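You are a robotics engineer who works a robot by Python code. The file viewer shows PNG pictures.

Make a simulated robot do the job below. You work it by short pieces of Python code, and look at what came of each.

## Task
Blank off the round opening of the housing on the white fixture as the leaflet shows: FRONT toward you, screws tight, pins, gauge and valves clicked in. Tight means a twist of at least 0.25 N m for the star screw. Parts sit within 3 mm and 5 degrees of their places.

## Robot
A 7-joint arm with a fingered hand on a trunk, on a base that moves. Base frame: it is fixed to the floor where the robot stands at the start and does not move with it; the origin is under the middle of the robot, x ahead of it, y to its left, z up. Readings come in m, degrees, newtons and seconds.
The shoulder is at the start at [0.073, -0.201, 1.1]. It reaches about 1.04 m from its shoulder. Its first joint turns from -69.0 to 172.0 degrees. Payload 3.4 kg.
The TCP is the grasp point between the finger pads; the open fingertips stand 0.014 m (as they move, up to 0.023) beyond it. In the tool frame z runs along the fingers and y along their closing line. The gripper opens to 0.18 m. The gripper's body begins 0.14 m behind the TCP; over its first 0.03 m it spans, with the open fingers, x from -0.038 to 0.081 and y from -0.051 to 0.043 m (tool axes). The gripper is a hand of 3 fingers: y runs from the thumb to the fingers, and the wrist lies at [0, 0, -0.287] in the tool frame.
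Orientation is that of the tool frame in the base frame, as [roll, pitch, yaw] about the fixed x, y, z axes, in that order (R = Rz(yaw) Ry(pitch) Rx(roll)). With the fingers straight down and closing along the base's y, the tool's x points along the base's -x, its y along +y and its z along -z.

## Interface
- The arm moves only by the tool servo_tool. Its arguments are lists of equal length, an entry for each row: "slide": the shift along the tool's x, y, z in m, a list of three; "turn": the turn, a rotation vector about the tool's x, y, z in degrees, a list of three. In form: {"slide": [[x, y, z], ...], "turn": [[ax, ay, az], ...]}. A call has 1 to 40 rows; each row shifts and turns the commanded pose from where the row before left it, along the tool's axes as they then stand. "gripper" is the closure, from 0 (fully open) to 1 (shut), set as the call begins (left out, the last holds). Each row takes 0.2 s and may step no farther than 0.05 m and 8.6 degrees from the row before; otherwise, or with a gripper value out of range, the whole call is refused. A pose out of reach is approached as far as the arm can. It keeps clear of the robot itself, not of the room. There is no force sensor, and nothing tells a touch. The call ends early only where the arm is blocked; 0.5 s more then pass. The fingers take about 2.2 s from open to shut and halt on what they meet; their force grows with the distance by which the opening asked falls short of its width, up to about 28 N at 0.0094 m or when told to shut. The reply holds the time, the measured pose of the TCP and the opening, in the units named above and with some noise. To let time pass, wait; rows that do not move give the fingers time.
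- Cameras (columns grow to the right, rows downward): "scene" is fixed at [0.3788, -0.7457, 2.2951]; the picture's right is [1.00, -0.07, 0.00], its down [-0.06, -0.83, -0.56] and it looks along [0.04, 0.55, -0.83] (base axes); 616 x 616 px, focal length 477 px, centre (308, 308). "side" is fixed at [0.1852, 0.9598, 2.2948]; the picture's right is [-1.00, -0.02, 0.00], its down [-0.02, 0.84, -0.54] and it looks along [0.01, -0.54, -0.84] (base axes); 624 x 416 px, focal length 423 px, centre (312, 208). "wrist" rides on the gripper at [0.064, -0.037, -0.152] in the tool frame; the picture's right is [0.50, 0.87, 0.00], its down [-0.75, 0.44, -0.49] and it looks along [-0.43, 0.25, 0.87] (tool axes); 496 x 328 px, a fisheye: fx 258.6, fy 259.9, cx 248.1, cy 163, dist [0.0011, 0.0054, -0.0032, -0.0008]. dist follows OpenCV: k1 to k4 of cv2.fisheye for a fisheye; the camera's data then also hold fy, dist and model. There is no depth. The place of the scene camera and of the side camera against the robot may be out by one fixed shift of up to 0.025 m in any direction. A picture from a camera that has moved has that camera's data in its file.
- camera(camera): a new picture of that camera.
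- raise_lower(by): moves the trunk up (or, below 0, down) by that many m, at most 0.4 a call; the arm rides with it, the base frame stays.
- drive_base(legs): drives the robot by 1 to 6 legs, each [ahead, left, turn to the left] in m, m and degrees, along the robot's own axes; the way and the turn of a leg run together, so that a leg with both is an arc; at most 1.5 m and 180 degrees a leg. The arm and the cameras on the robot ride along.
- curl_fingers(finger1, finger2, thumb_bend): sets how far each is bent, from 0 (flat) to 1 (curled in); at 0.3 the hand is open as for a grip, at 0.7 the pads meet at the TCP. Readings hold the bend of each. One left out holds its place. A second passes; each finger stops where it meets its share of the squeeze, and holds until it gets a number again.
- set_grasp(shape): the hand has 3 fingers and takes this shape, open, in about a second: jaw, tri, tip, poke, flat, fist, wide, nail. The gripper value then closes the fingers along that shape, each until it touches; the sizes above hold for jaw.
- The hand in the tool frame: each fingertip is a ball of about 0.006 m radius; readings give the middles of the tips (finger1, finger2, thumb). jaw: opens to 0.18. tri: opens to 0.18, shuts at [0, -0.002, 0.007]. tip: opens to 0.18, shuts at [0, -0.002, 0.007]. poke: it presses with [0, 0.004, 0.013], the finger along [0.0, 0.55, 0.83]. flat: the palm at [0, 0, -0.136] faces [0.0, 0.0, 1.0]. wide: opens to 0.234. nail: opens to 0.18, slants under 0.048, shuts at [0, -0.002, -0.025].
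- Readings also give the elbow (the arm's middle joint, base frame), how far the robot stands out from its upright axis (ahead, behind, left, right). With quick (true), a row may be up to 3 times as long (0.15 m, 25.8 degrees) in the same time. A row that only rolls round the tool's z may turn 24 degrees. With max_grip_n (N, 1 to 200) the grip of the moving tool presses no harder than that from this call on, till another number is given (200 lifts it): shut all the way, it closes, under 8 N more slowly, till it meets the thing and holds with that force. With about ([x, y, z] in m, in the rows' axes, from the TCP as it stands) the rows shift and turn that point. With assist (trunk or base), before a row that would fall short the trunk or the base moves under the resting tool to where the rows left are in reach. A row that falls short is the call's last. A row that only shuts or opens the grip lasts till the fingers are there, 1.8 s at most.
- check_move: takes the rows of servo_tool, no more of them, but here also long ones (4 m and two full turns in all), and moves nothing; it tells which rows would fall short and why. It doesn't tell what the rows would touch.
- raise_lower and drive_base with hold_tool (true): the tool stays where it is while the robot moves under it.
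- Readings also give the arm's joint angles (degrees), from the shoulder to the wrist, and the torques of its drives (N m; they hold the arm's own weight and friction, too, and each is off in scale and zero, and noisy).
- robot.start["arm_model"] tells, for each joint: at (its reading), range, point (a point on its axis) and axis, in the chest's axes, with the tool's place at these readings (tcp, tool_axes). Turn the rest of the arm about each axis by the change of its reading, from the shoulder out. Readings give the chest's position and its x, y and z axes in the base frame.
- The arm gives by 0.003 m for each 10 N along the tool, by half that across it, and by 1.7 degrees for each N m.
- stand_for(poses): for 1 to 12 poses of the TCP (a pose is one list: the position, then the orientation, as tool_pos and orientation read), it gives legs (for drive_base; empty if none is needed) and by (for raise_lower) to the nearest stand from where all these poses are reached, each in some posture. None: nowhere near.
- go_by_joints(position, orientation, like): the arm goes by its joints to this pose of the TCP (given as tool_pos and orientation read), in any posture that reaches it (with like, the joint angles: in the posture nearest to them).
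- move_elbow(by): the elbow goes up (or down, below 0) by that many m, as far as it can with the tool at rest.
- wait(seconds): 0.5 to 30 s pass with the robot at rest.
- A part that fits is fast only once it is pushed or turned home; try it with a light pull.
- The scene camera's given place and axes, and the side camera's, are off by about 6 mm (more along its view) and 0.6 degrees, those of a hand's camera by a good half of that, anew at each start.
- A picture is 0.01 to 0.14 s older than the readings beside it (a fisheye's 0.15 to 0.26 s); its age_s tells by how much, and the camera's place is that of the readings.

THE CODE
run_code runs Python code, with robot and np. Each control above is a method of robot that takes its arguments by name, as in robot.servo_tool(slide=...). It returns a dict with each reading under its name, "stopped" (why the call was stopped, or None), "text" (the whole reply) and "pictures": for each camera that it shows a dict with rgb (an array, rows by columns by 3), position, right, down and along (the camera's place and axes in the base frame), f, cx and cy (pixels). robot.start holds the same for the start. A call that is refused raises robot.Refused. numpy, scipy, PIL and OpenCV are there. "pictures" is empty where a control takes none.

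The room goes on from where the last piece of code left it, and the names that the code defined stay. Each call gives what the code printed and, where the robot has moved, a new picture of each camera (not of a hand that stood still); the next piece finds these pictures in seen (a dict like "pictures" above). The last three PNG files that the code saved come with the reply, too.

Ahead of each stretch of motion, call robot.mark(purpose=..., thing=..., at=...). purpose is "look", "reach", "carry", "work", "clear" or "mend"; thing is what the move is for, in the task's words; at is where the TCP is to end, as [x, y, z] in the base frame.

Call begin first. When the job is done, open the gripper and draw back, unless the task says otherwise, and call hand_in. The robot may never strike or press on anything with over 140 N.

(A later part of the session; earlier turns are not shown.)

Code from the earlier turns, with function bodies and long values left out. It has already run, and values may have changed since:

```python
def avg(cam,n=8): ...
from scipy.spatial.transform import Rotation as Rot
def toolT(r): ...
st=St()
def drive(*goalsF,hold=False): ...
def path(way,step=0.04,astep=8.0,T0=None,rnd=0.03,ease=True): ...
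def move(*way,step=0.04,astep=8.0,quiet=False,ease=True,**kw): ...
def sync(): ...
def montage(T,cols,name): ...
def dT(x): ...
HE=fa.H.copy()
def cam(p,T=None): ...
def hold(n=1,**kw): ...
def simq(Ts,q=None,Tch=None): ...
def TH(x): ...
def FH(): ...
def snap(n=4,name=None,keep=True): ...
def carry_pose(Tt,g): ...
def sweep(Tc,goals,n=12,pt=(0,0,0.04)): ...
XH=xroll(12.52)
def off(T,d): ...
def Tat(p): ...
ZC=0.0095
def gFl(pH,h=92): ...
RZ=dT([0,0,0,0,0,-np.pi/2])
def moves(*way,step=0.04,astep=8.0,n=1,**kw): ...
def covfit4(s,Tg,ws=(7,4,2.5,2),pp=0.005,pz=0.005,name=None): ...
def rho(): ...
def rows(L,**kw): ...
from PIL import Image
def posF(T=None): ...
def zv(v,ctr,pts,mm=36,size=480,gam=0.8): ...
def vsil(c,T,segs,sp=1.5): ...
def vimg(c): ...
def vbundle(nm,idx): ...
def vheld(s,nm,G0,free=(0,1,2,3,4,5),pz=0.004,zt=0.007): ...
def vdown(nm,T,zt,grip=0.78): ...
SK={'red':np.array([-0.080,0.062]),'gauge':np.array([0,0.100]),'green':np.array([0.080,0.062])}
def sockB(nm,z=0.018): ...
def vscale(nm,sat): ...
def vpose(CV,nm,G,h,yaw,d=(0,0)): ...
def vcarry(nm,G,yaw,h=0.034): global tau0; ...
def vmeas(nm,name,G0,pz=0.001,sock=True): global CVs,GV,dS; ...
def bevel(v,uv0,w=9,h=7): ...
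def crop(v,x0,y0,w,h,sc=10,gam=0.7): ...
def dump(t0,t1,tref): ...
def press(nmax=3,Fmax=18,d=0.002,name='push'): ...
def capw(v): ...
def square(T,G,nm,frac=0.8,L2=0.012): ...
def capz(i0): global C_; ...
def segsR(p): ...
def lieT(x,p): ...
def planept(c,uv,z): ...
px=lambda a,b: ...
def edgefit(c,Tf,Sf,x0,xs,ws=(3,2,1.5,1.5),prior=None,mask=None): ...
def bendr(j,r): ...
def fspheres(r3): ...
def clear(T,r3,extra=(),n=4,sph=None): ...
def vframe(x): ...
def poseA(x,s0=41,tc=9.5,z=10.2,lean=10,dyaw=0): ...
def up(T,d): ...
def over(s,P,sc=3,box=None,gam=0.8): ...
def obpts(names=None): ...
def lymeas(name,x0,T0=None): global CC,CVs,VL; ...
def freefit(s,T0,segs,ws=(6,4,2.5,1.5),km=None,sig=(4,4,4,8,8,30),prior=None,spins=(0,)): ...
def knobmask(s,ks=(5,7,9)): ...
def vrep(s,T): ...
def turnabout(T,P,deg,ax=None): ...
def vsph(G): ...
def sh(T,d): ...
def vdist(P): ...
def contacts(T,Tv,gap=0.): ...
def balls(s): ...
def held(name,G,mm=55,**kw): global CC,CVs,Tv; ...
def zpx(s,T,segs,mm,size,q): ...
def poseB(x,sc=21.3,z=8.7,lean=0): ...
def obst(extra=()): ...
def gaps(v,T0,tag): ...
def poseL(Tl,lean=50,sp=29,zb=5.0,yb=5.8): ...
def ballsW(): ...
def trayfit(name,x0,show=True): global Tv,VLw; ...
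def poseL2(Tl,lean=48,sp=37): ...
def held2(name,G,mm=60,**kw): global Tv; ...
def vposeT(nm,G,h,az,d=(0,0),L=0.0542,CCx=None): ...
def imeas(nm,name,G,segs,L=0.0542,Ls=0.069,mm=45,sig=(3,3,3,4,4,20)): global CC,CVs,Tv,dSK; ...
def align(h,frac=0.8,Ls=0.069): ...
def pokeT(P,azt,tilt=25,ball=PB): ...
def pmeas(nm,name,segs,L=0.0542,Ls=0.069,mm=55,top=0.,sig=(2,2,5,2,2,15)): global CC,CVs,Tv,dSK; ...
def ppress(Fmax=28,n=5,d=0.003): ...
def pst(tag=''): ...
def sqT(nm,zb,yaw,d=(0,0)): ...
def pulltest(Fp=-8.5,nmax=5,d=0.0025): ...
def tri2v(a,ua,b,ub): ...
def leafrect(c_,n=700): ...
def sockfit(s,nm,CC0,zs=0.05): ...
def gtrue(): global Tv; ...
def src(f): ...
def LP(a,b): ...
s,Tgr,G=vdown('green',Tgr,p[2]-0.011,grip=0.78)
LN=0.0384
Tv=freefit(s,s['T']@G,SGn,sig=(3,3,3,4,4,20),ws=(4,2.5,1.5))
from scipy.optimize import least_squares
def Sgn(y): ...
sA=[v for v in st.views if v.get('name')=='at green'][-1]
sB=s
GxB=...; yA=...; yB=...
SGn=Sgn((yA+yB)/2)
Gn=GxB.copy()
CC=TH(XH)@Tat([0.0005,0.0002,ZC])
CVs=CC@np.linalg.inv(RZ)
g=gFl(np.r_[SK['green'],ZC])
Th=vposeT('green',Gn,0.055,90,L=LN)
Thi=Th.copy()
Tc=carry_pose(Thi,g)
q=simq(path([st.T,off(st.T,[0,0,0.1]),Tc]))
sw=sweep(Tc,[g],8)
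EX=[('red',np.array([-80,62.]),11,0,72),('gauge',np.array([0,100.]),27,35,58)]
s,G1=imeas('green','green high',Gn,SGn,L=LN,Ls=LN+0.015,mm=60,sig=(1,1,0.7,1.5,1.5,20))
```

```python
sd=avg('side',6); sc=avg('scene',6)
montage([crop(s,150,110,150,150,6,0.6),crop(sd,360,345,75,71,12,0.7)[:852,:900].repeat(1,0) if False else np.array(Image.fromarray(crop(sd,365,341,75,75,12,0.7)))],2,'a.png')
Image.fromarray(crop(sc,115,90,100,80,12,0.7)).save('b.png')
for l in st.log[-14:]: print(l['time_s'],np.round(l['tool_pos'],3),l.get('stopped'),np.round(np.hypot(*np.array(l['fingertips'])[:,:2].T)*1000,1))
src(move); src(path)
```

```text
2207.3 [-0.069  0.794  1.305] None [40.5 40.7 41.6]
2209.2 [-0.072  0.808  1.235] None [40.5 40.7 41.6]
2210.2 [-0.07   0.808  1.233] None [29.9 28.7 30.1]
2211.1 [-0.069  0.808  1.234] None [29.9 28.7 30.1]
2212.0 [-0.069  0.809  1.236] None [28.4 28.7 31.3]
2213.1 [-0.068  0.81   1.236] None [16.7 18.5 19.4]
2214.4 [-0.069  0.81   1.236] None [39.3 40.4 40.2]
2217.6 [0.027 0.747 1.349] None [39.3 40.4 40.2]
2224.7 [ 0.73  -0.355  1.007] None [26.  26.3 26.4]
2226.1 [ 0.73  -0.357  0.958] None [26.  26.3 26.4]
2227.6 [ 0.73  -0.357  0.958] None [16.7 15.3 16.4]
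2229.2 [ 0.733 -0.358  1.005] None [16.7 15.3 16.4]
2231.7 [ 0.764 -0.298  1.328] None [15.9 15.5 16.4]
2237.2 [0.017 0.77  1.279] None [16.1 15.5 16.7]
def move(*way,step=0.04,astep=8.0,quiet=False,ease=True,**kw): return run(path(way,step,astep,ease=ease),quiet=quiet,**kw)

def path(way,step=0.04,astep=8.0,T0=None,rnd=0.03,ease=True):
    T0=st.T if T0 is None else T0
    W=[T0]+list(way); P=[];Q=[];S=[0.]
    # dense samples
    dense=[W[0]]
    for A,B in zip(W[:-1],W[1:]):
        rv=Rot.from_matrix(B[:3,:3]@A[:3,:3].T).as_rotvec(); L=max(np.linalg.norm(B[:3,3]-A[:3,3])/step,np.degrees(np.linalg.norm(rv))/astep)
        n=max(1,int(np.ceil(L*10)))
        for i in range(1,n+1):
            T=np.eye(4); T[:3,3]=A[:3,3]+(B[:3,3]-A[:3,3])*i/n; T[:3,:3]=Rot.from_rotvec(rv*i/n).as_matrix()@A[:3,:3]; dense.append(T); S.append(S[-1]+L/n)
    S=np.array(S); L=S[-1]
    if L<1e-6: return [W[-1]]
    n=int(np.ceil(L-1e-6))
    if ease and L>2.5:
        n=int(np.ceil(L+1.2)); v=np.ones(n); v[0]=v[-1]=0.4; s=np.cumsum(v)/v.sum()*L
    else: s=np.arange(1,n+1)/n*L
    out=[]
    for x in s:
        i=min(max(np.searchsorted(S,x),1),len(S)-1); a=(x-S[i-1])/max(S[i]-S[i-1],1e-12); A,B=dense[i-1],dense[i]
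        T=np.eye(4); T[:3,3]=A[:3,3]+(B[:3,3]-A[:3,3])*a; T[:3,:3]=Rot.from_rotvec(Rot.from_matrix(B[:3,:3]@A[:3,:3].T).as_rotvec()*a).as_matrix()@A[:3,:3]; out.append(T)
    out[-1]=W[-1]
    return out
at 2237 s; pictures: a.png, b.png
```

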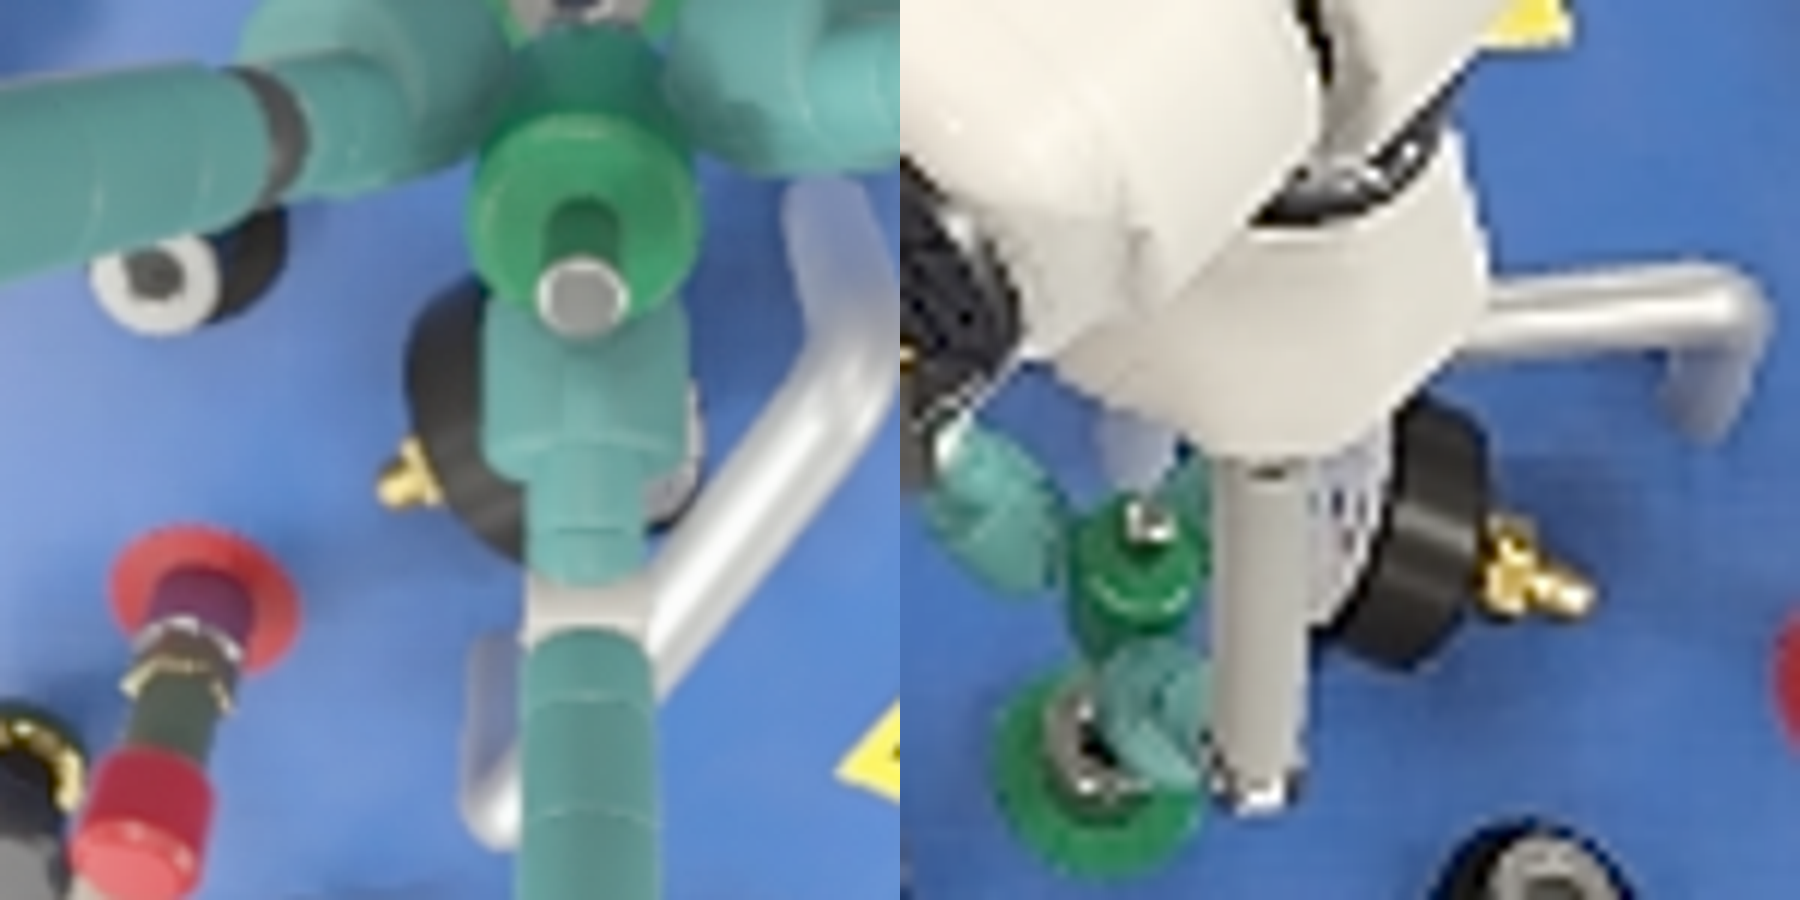

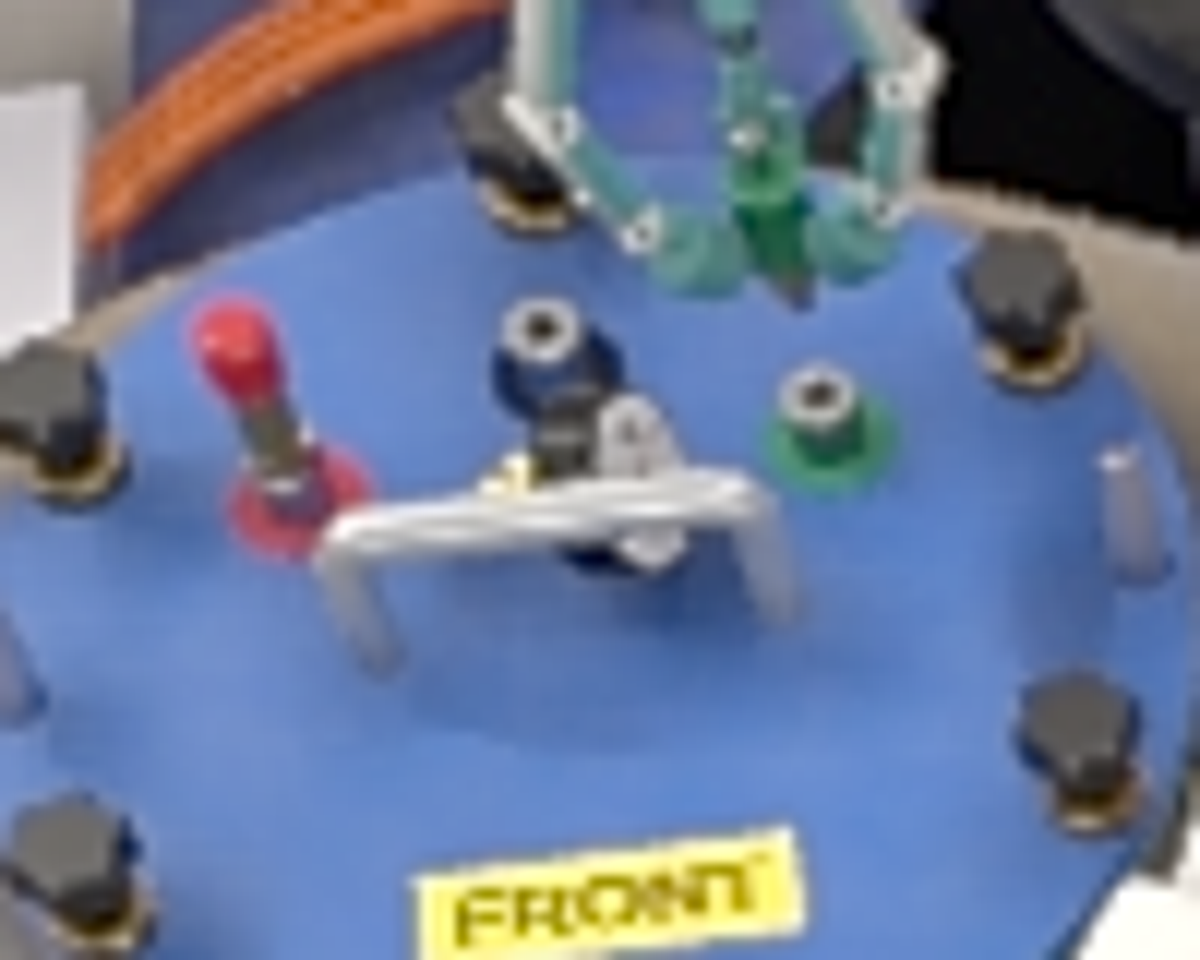

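```python
def gnfix(zt=-0.0152,shr=0.5):
    "slide the fitted valve along the camera's ray to its known depth in the hand"
    global Tv
    G=np.linalg.inv(s['T'])@Tv; cp=HE[:3,3]; m=(G@[0,0,-0.005,1])[:3]; m2=cp+(m-cp)*((zt+0.005)-cp[2])/(m[2]-cp[2])
    ax=G[:3,2]*shr+np.array([0,0,-1.])*(1-shr); G2=G.copy(); G2[:3,:3]=Rot.align_vectors([ax],[G[:3,2]])[0].as_matrix()@G[:3,:3]; G2[:3,3]=m2+G2[:3,2]*0.005
    Tv=s['T']@G2; Tc=np.linalg.inv(CC)@Tv; o=np.r_[SK['green'],0.018]; imeas.tip=(Tc@[0,0,-LN-0.015,1])[:3]-o
    tp=np.array(st.r['fingertips'])*1000; cc=least_squares(lambda y:np.hypot(tp[:,0]-y[0],tp[:,1]-y[1])-y[2],[0,0,16]).x
    print('  fixed: top in tool',(G2[:3,3]*1000).round(1),'at balls',((G2@[0,0,-0.022,1])[:3]*1000).round(1),'finger centre',cc.round(1),'tip',(imeas.tip*1000).round(1),'lean',np.degrees(Tc[:2,2]).round(1)); return G2
G2=gnfix()
Tn=align(0.005,0.6,LN+0.015); moves(Tn,step=0.015,n=3); tau0=np.array(st.r['joint torques'])
s,G1=imeas('green','green low',G2,SGn,L=LN,Ls=LN+0.015,mm=45,sig=(1,1,0.5,1.5,1.5,20)); G2=gnfix()
```

```text
fixed: top in tool [  0.7  -1.4 -15.2] at balls [ 0.5 -1.1  6.8] finger centre [ 0.4 -0.6 16.1] tip [ 2.1 -0.5 38. ] lean [0.5 0.9]
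  cover [0.9 0.6 0.3] turn 0.36 n [136, 10, 16] med 0.06
 tip [-0.  -0.2  8.9] foot [ 0.   0.  23.9] lean [0.2 0.8] (79, 0.13) | socket shift [-0.  -0.3  0. ] (64, 0.13) | top in tool [  1.6  -2.  -17.4] F [0. 0. 0.] [16.3 15.5 16.7] [-0.08  0.94 -0.92]
  fixed: top in tool [  0.7  -1.4 -15.2] at balls [ 0.7 -1.3  6.8] finger centre [ 0.5 -0.5 16.2] tip [-0.9 -0.4  6.7] lean [0.1 0.4]
at 2239 s; pictures: scene, wrist, side, a.png
```

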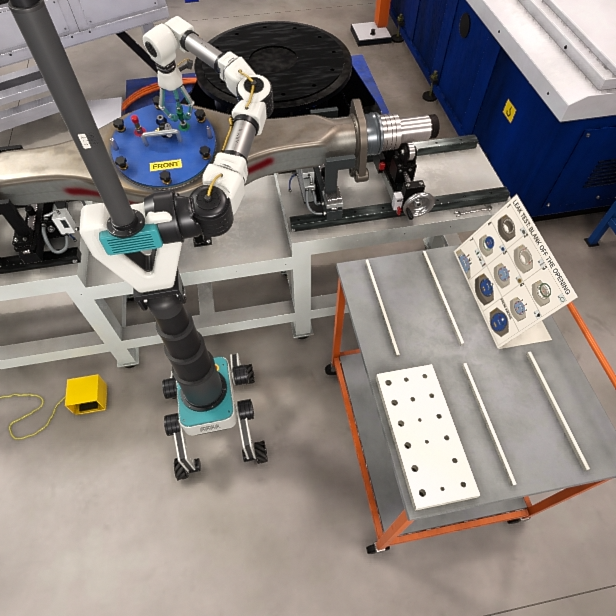

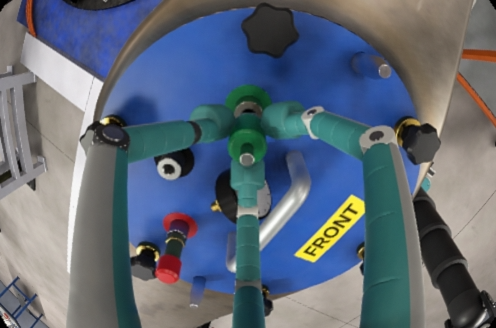

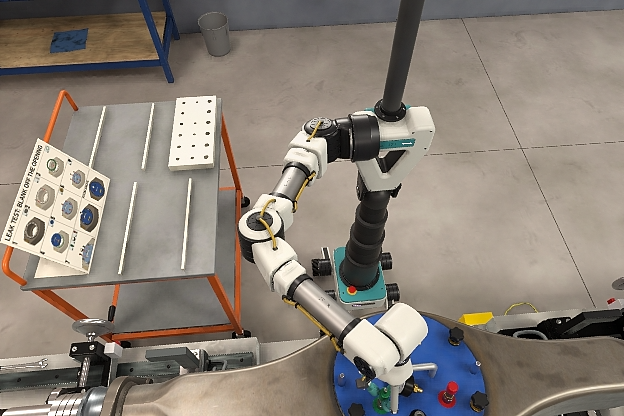

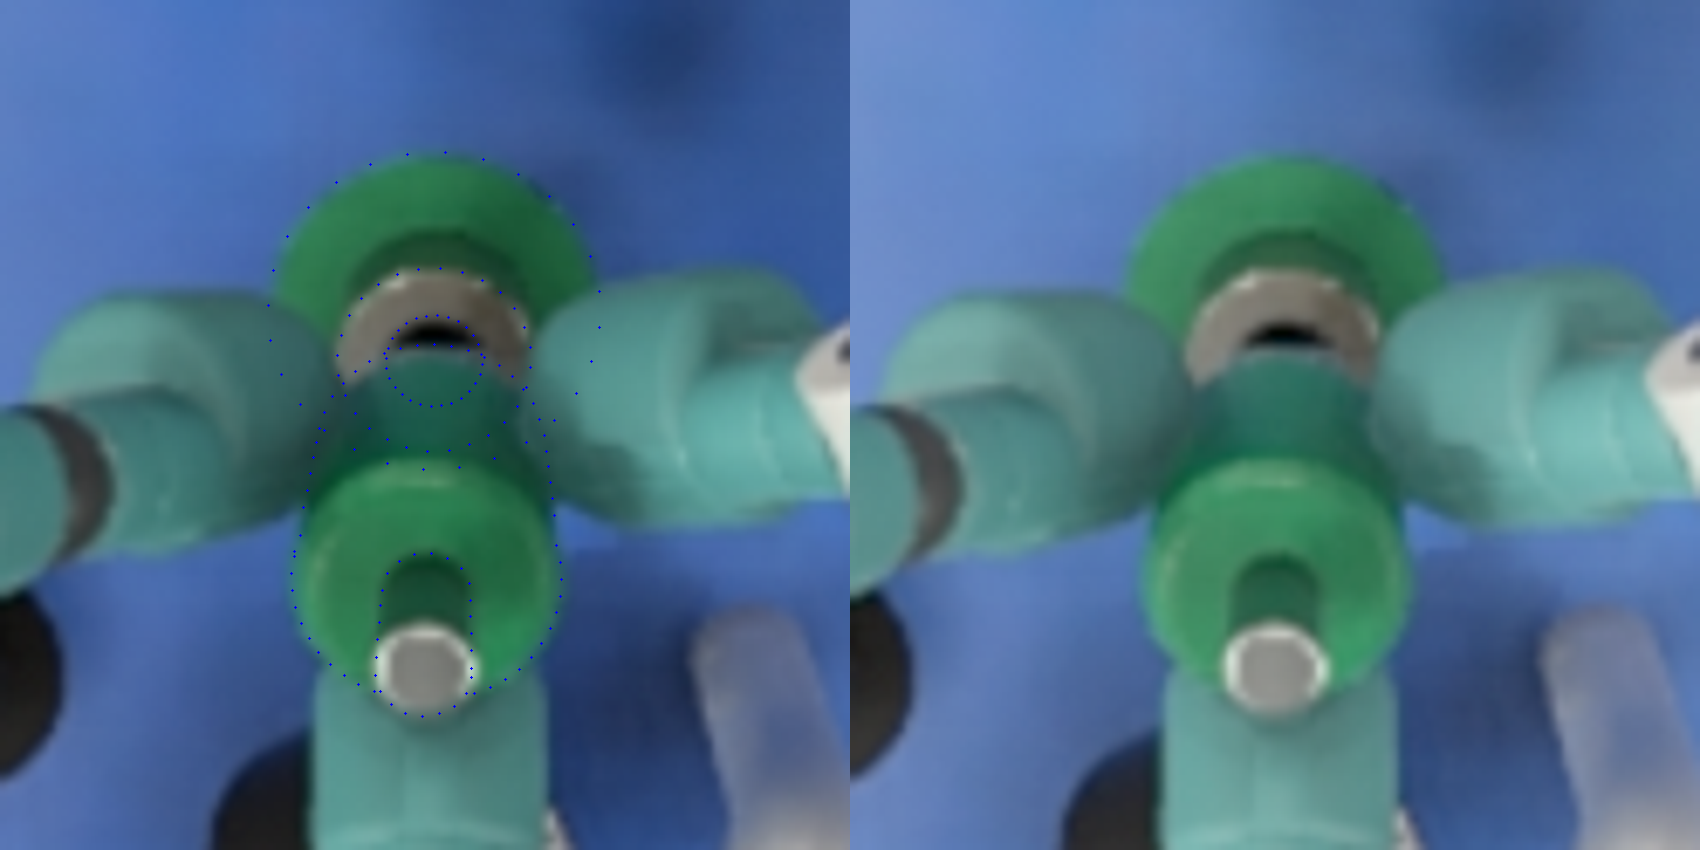

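```python
z0=posF(toolT(st.r))[2]
rows([((0.0004,0.0002,-0.003),0),((0,0,-0.003),0),((0,0,-0.002),0),((0,0,0),0)]); print(FH().round(1),rho(),(posF(toolT(st.r))[2]-z0).round(1))
for i in range(4):
    rows([((0,0,-0.0015),0),((0,0,-0.0015),0),((0,0,0),0),((0,0,0),0)]); f=FH(); print(f.round(1),rho(),(posF(toolT(st.r))[2]-z0).round(1),(posF()[2]-z0).round(1))
    if f[2]>3.0 or np.hypot(*f[:2])>2.5: break
s,G1=imeas('green','green in',G2,SGn,L=LN,Ls=LN+0.015,mm=45,sig=(1,1,3,1.5,1.5,20))
```

```text
[0.6 0.2 2. ] [12.4 12.1 13. ] -6.5
[ 0.7 -0.   4.7] [14.  12.4 13. ] -8.7 -9.9
  cover [ 2.7  0.4 -0.8] turn 0.37 n [130, 12, 11] med 0.05
 tip [-0.6 -0.8 -1.1] foot [-0.4 -1.4 13.9] lean [ 0.7 -2.2] (73, 0.15) | socket shift [ 0.3 -0.4 -0. ] (50, 0.08) | top in tool [  1.4  -0.2 -17.2] F [ 0.7 -0.   4.7] [14.  12.4 13. ] [-0.67 -1.57  0.88]
at 2241 s; pictures: scene, wrist, side, a.png
```

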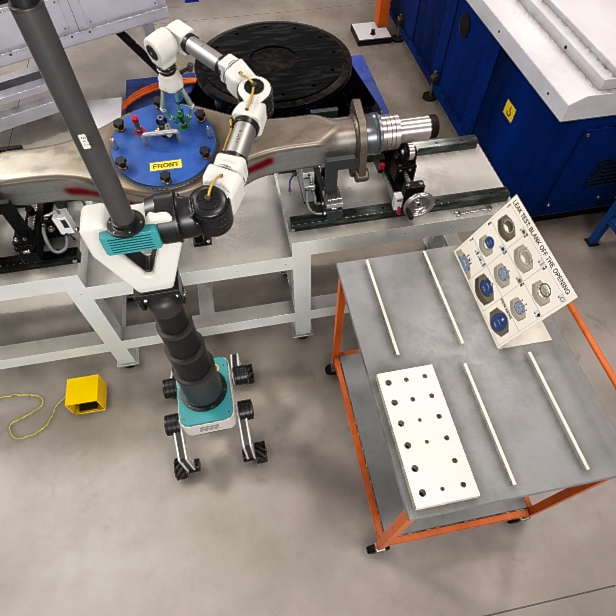

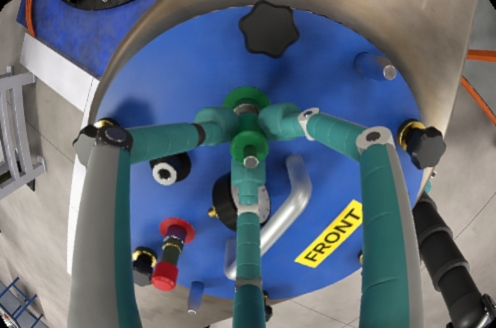

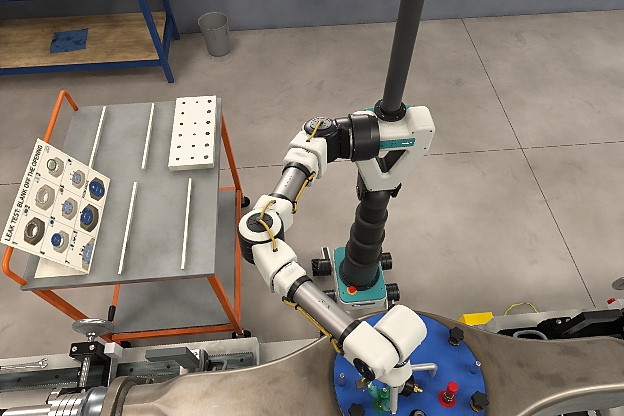

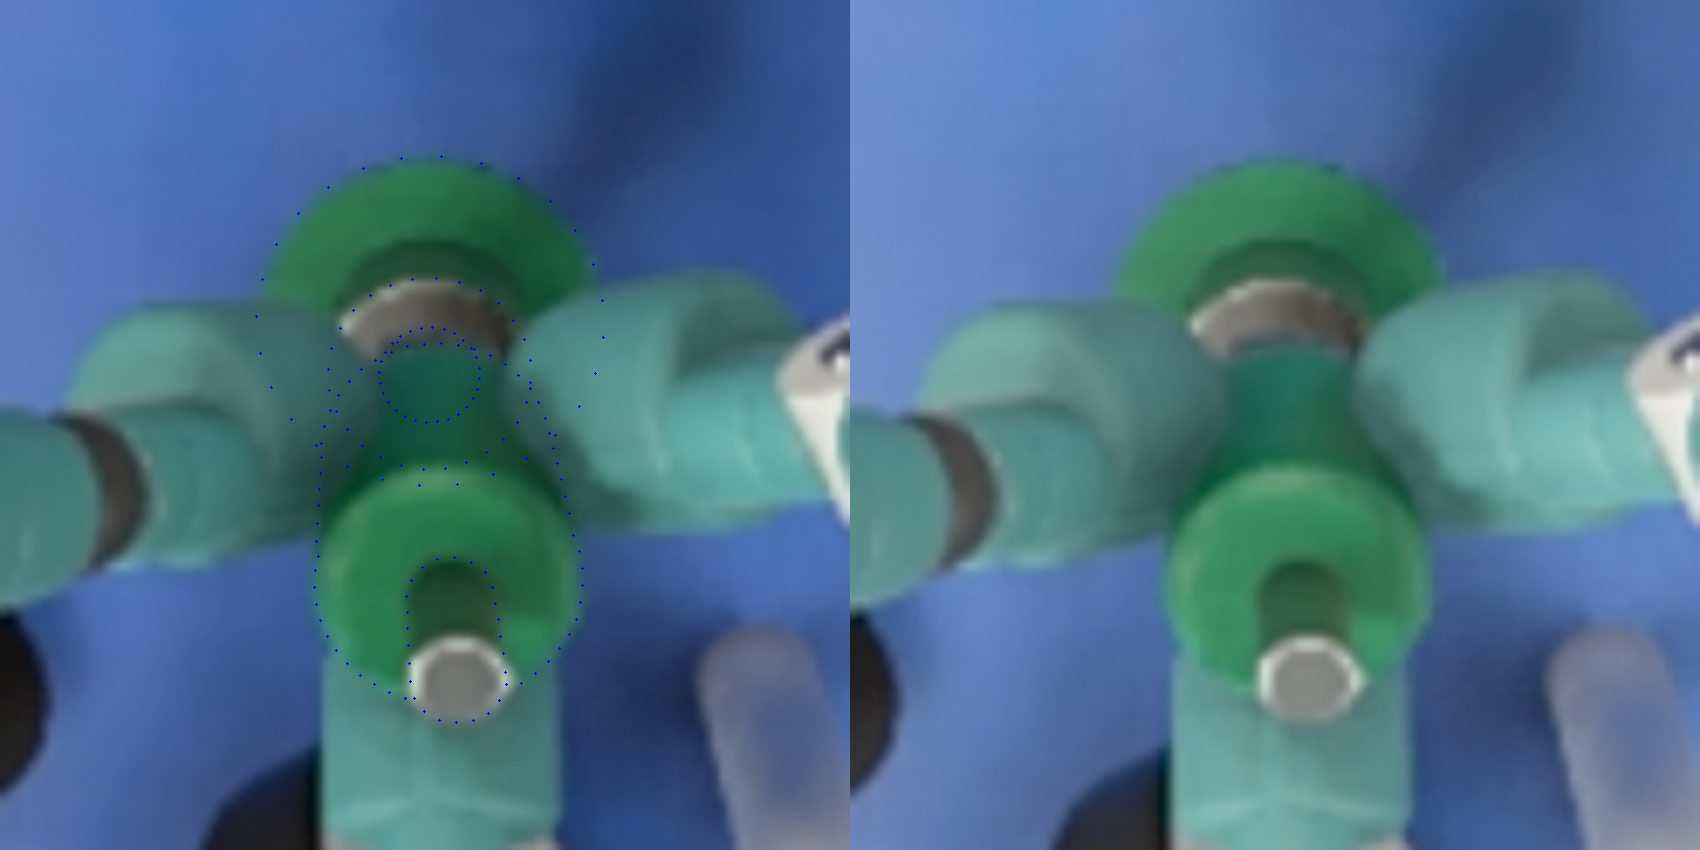

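```python
rows([((-0.0002,0.0012,0),0),((0,0.0005,-0.001),0),((0,0,0),0),((0,0,0),0)]); f=FH(); print(f.round(1),rho(),(posF(toolT(st.r))[2]-z0).round(1),(posF()[2]-z0).round(1))
for i in range(2):
    if f[2]>6.5 or np.hypot(*f[:2])>2.5: break
    rows([((0,0,-0.001),0),((0,0,-0.001),0),((0,0,0),0),((0,0,0),0)]); f=FH(); print(f.round(1),rho(),(posF(toolT(st.r))[2]-z0).round(1),(posF()[2]-z0).round(1))
s,G1=imeas('green','green in2',G1,SGn,L=LN,Ls=LN+0.015,mm=45,sig=(2,2,3,2.5,2.5,20))
```

```text
[ 0.7 -0.7  2.8] [14.  12.4 13. ] -7.3 -10.9
[ 1.4 -1.5  3.5] [14.  12.4 13. ] -11.3 -12.9
[ 1.3 -1.6  5.2] [14.  12.4 13. ] -12.2 -14.9
  cover [ 2.2  0.8 -1.9] turn 0.37 n [125, 12, 12] med 0.05
 tip [ 1.7  0.6 -4.7] foot [ 1.5  0.5 10.3] lean [-1.1 -0.5] (70, 0.12) | socket shift [-0.7 -1.4  0. ] (42, 0.09) | top in tool [  1.8  -1.  -17.6] F [ 1.3 -1.6  5.2] [14.  12.4 13. ] [ 0.84 -0.28  2.69]
at 2243 s; pictures: scene, wrist, side, a.png
```

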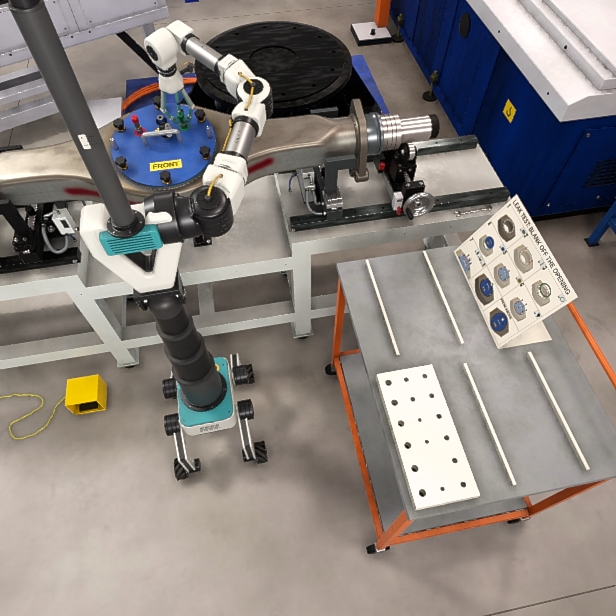

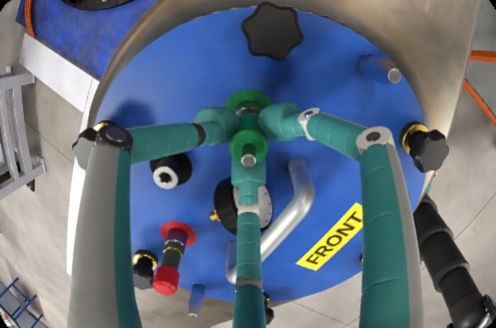

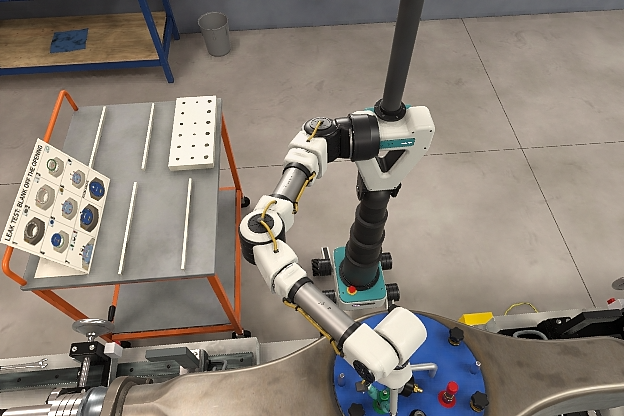

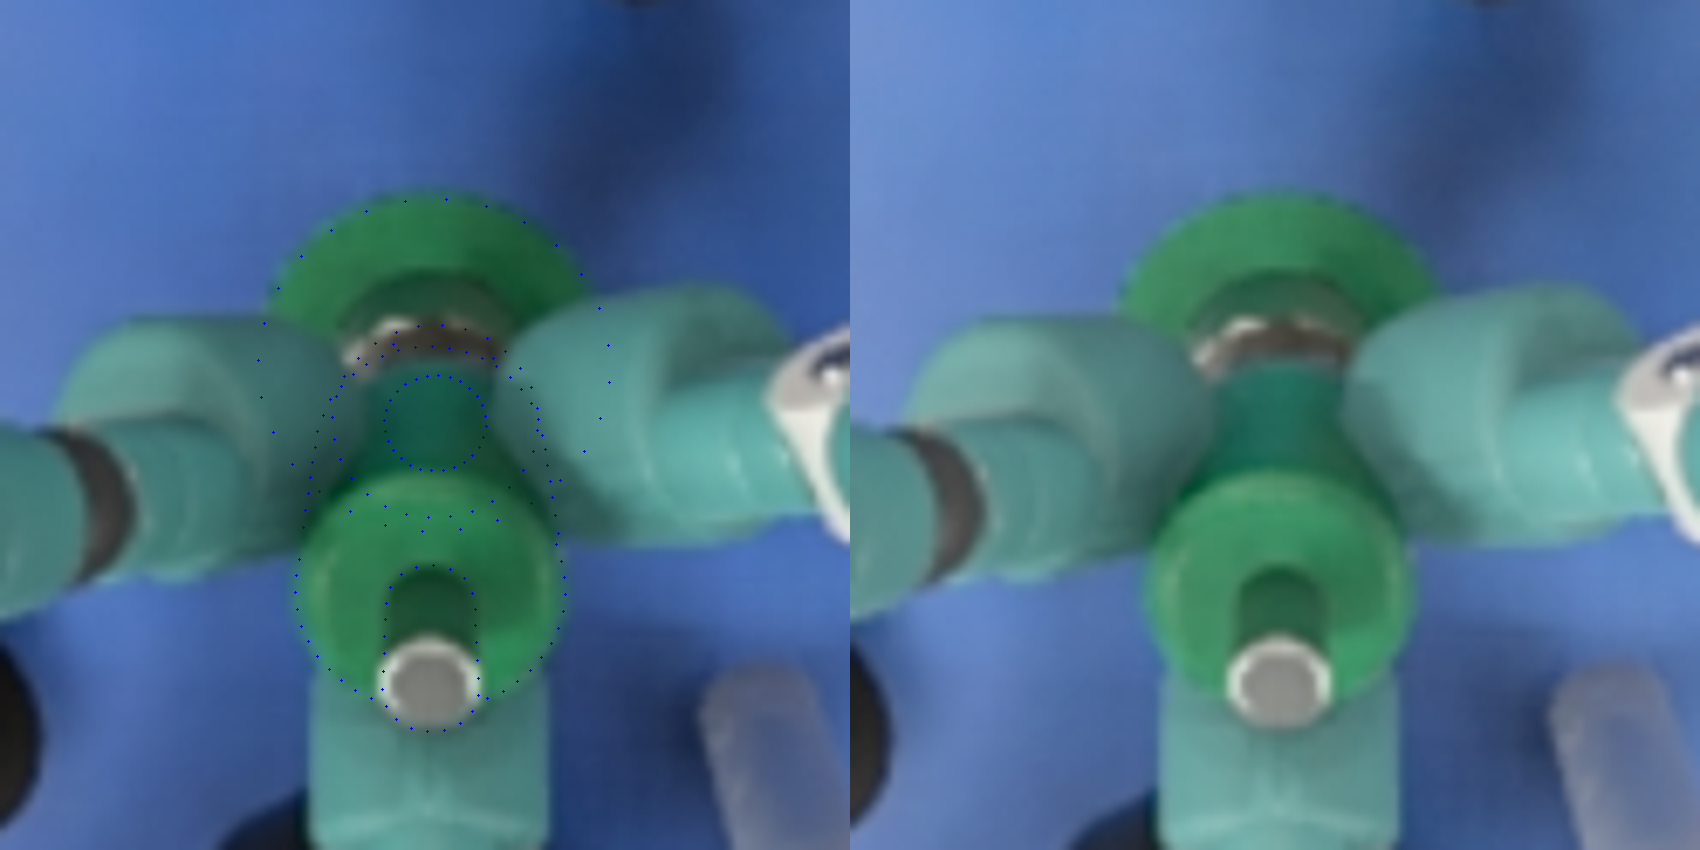

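```python
for i in range(2):
    rows([((-0.0003,-0.0002,-0.001),0),((0,0,-0.001),0),((0,0,0),0),((0,0,0),0)]); f=FH(); print(f.round(1),rho(),(posF(toolT(st.r))[2]-z0).round(1),(posF()[2]-z0).round(1))
    if f[2]>7 or np.hypot(*f[:2])>3: break
s,G1=imeas('green','green in3',G1,SGn,L=LN,Ls=LN+0.015,mm=45,sig=(2,2,3,2.5,2.5,20))
```

```text
[ 1.4 -0.7  6.2] [12.5 12.3 13. ] -13.6 -16.9
[ 2.  -1.3  8. ] [13.6 12.3 13. ] -13.4 -18.9
  cover [ 1.8  1.2 -4.5] turn 0.37 n [124, 10, 12] med 0.05
 tip [ 0.6 -0.3 -6.1] foot [ 0.4 -0.2  8.9] lean [-0.8  0.4] (76, 0.08) | socket shift [-0.8 -1.4  0. ] (44, 0.12) | top in tool [  1.2  -1.  -17.6] F [ 2.  -1.3  8. ] [13.6 12.3 13. ] [ 1.2  -1.89  5.18]
at 2245 s; pictures: scene, wrist, side, a.png
```

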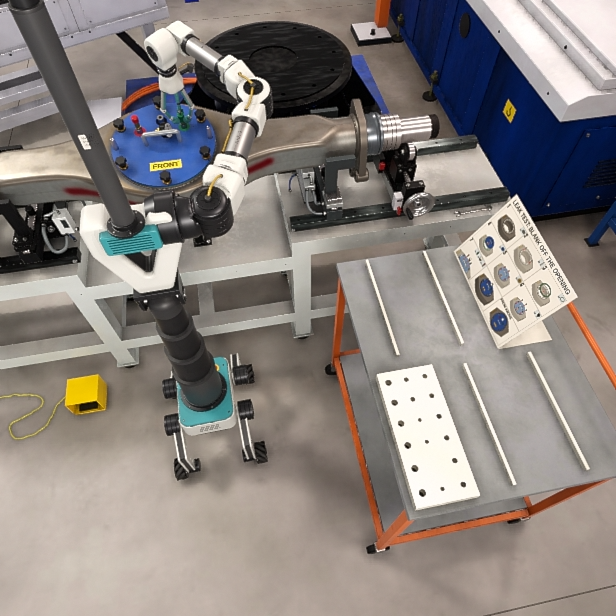

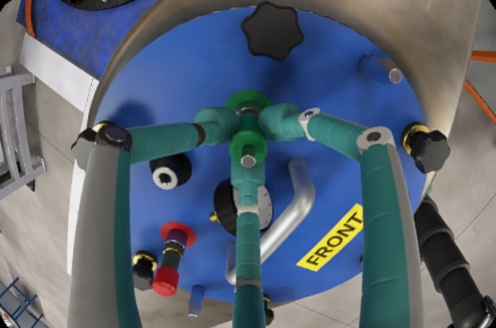

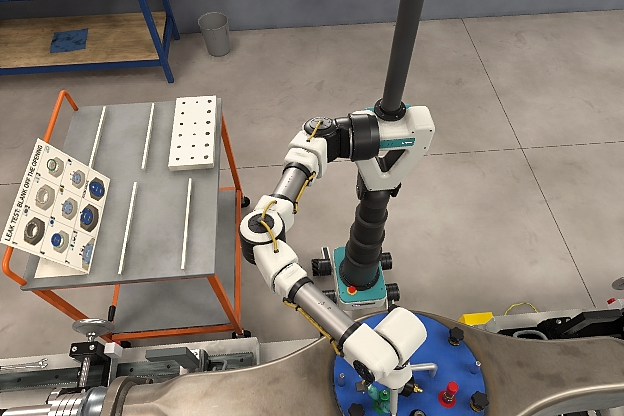

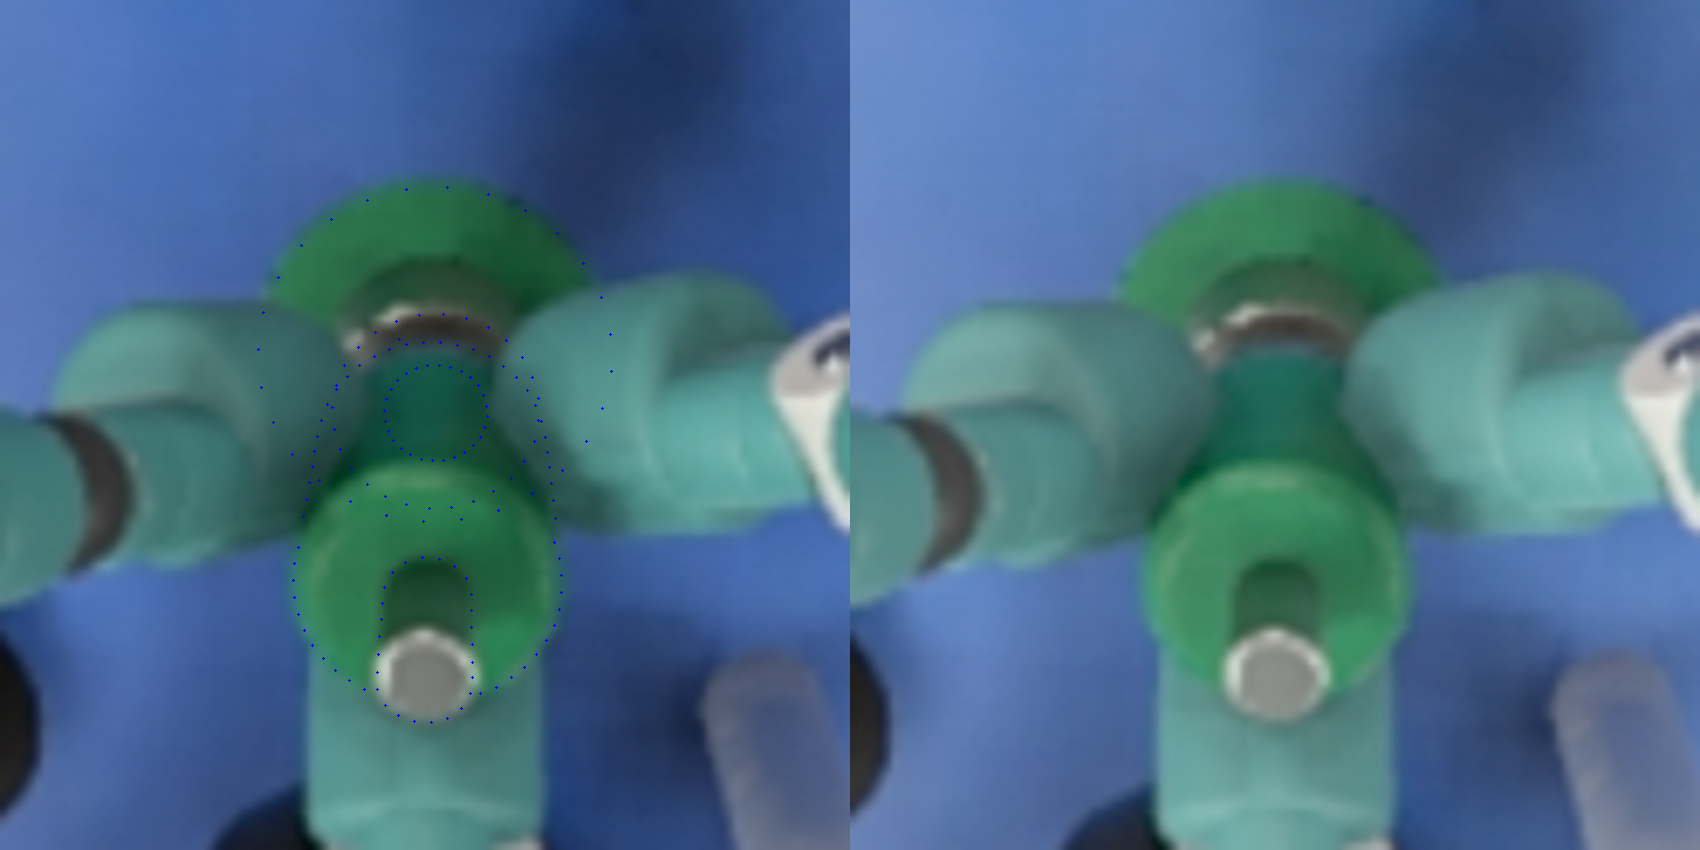

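```python
robot.mark(purpose='clear',thing='green valve',at=[round(float(x),3) for x in up(st.T,0.075)[:3,3]])
rows([((0,0.0005,0.002),0),((0,0,0.002),0),((0,0,0),0)]); hold(4,gripper=0.83,quiet=True); print(FH().round(1),rho())
s,G1=imeas('green','green loose',G1,SGn,L=LN,Ls=LN+0.015,mm=45,sig=(2,2,3,2.5,2.5,20))
```

```text
[ 0.   0.4 -0.2] [21.3 21.2 22. ]
  cover [0.5 1.6 0.1] turn 0.37 n [127, 14, 13] med 0.06
 tip [ 0.8  0.4 -6.3] foot [0.7 0.6 8.7] lean [-0.6  0.9] (96, 0.12) | socket shift [ 0.  -0.2 -0. ] (59, 0.1) | top in tool [  1.2  -0.2 -18. ] F [ 0.   0.4 -0.2] [21.3 21.2 22. ] [1.75 2.39 0.77]
at 2248 s; pictures: scene, wrist, side, a.png
```

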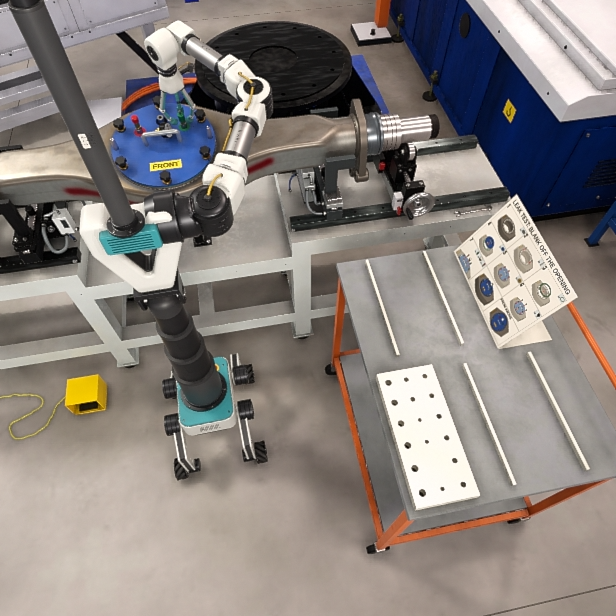

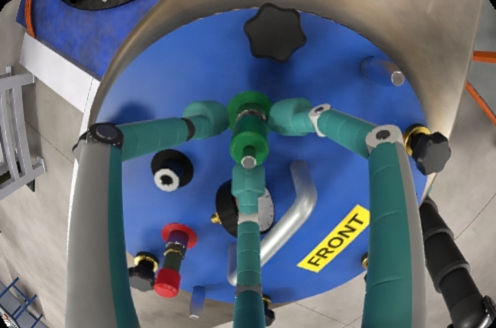

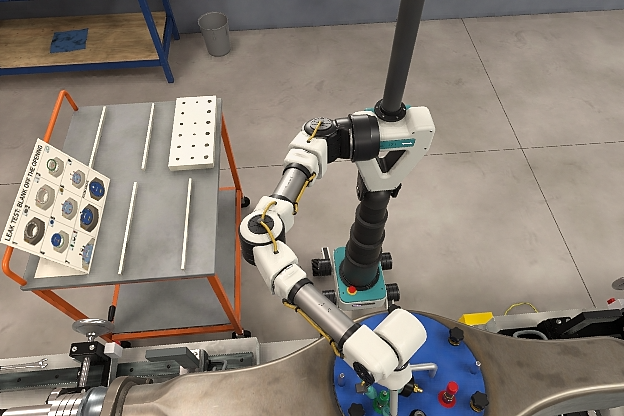

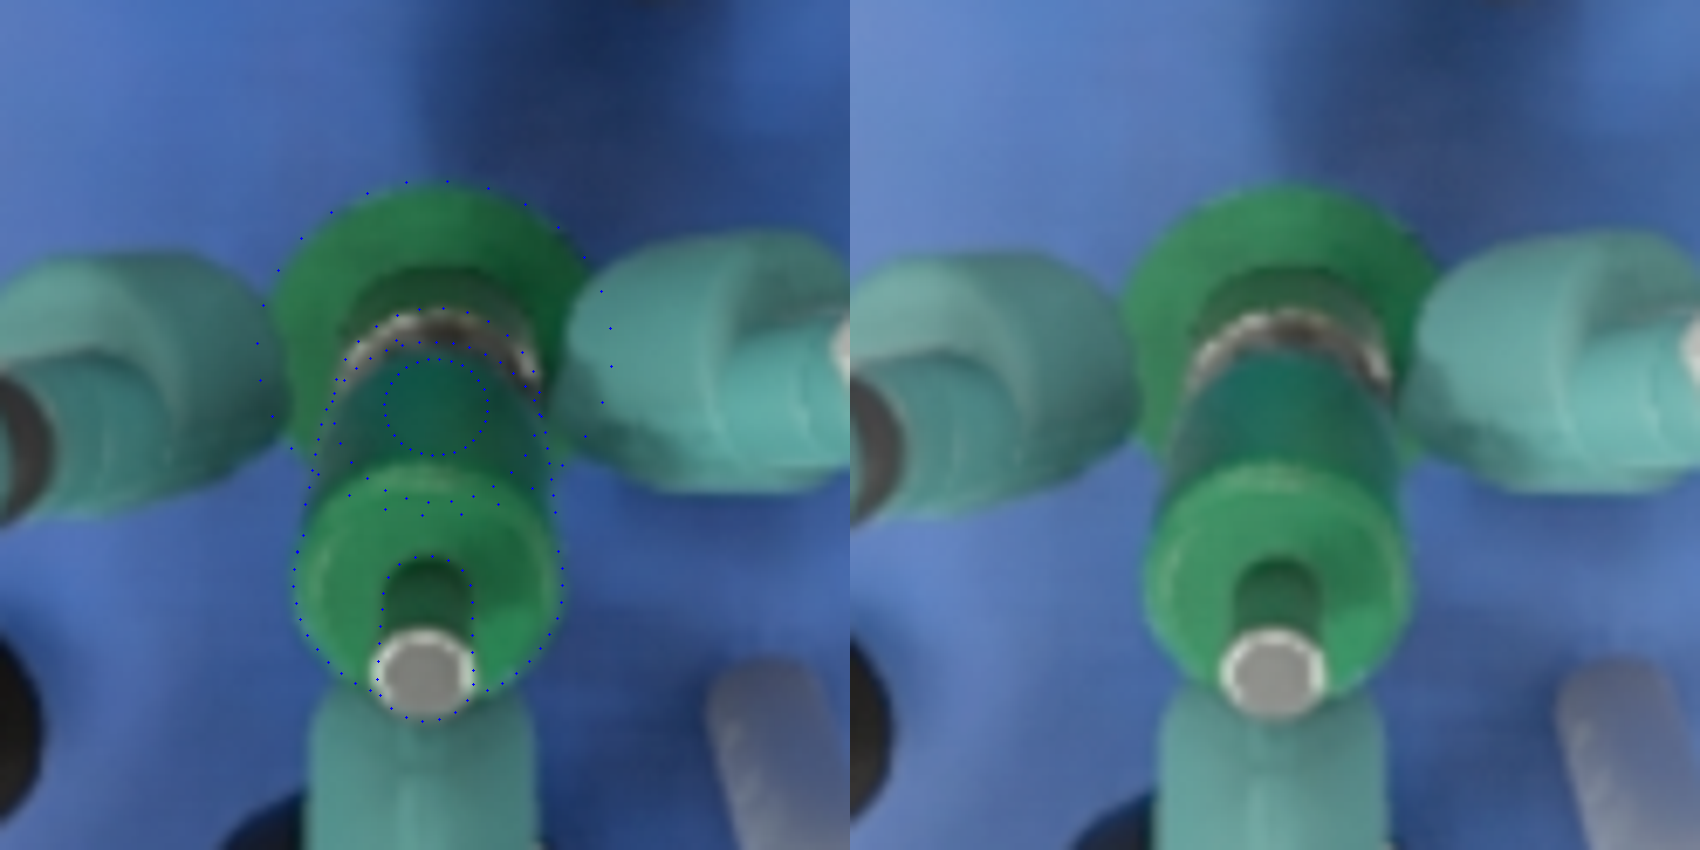

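```python
moves(up(st.T,0.07),step=0.025,n=0,gripper=0.76)
topW=(CC@np.r_[SK['green'],0.018+0.007+0.0527,1])[:3]
Tp=pokeT(topW+CC[:3,2]*0.015,90)
robot.mark(purpose='work',thing='green valve',at=[round(float(x),3) for x in up(Tp,-0.016)[:3,3]])
st.r=robot.set_grasp(shape='poke')
moves(Tp,step=0.02,n=3); tau0=np.array(st.r['joint torques'])
pst.nm='green'; pst.o=np.zeros(2); b=pst(); pst.o=b[:2].copy()
def pk(name):
    global CVs,CC
    s=snap(4,name); CVs=covfit4(s,CVs,pp=0.004,pz=0.0003); CC=CVs@RZ; sockfit.T=None
    bl=s['T']@np.r_[st.r['fingertips'][2],1]; print('ball in cover',(((np.linalg.inv(CC)@bl)[:3]-np.r_[SK['green'],0.018])*1000).round(1))
    return s
s=pk('green poke hover')
Tq=CC@Tat(np.r_[SK['green'],0.018+0.007+LN]); P=vsil(cam(s),Tq,SGn,2.5)[0]@Tq[:3,:3].T+Tq[:3,3]; ctr=Tq[:3,3]
montage([zv(s,ctr,P,45,850),zv(s,ctr,None,45,850,0.6)],2,'a.png')
```

```text
2252.6 ball [-1.6 -0.  75.6] tip [0.4 1.  6.5] F [0. 0. 0.]
  cover [0.6 0.3 0.5] turn 0.37 n [124, 2, 9] med 0.05
ball in cover [-0.9 -1.1 75.5]
at 2253 s; pictures: scene, wrist, side, a.png
```

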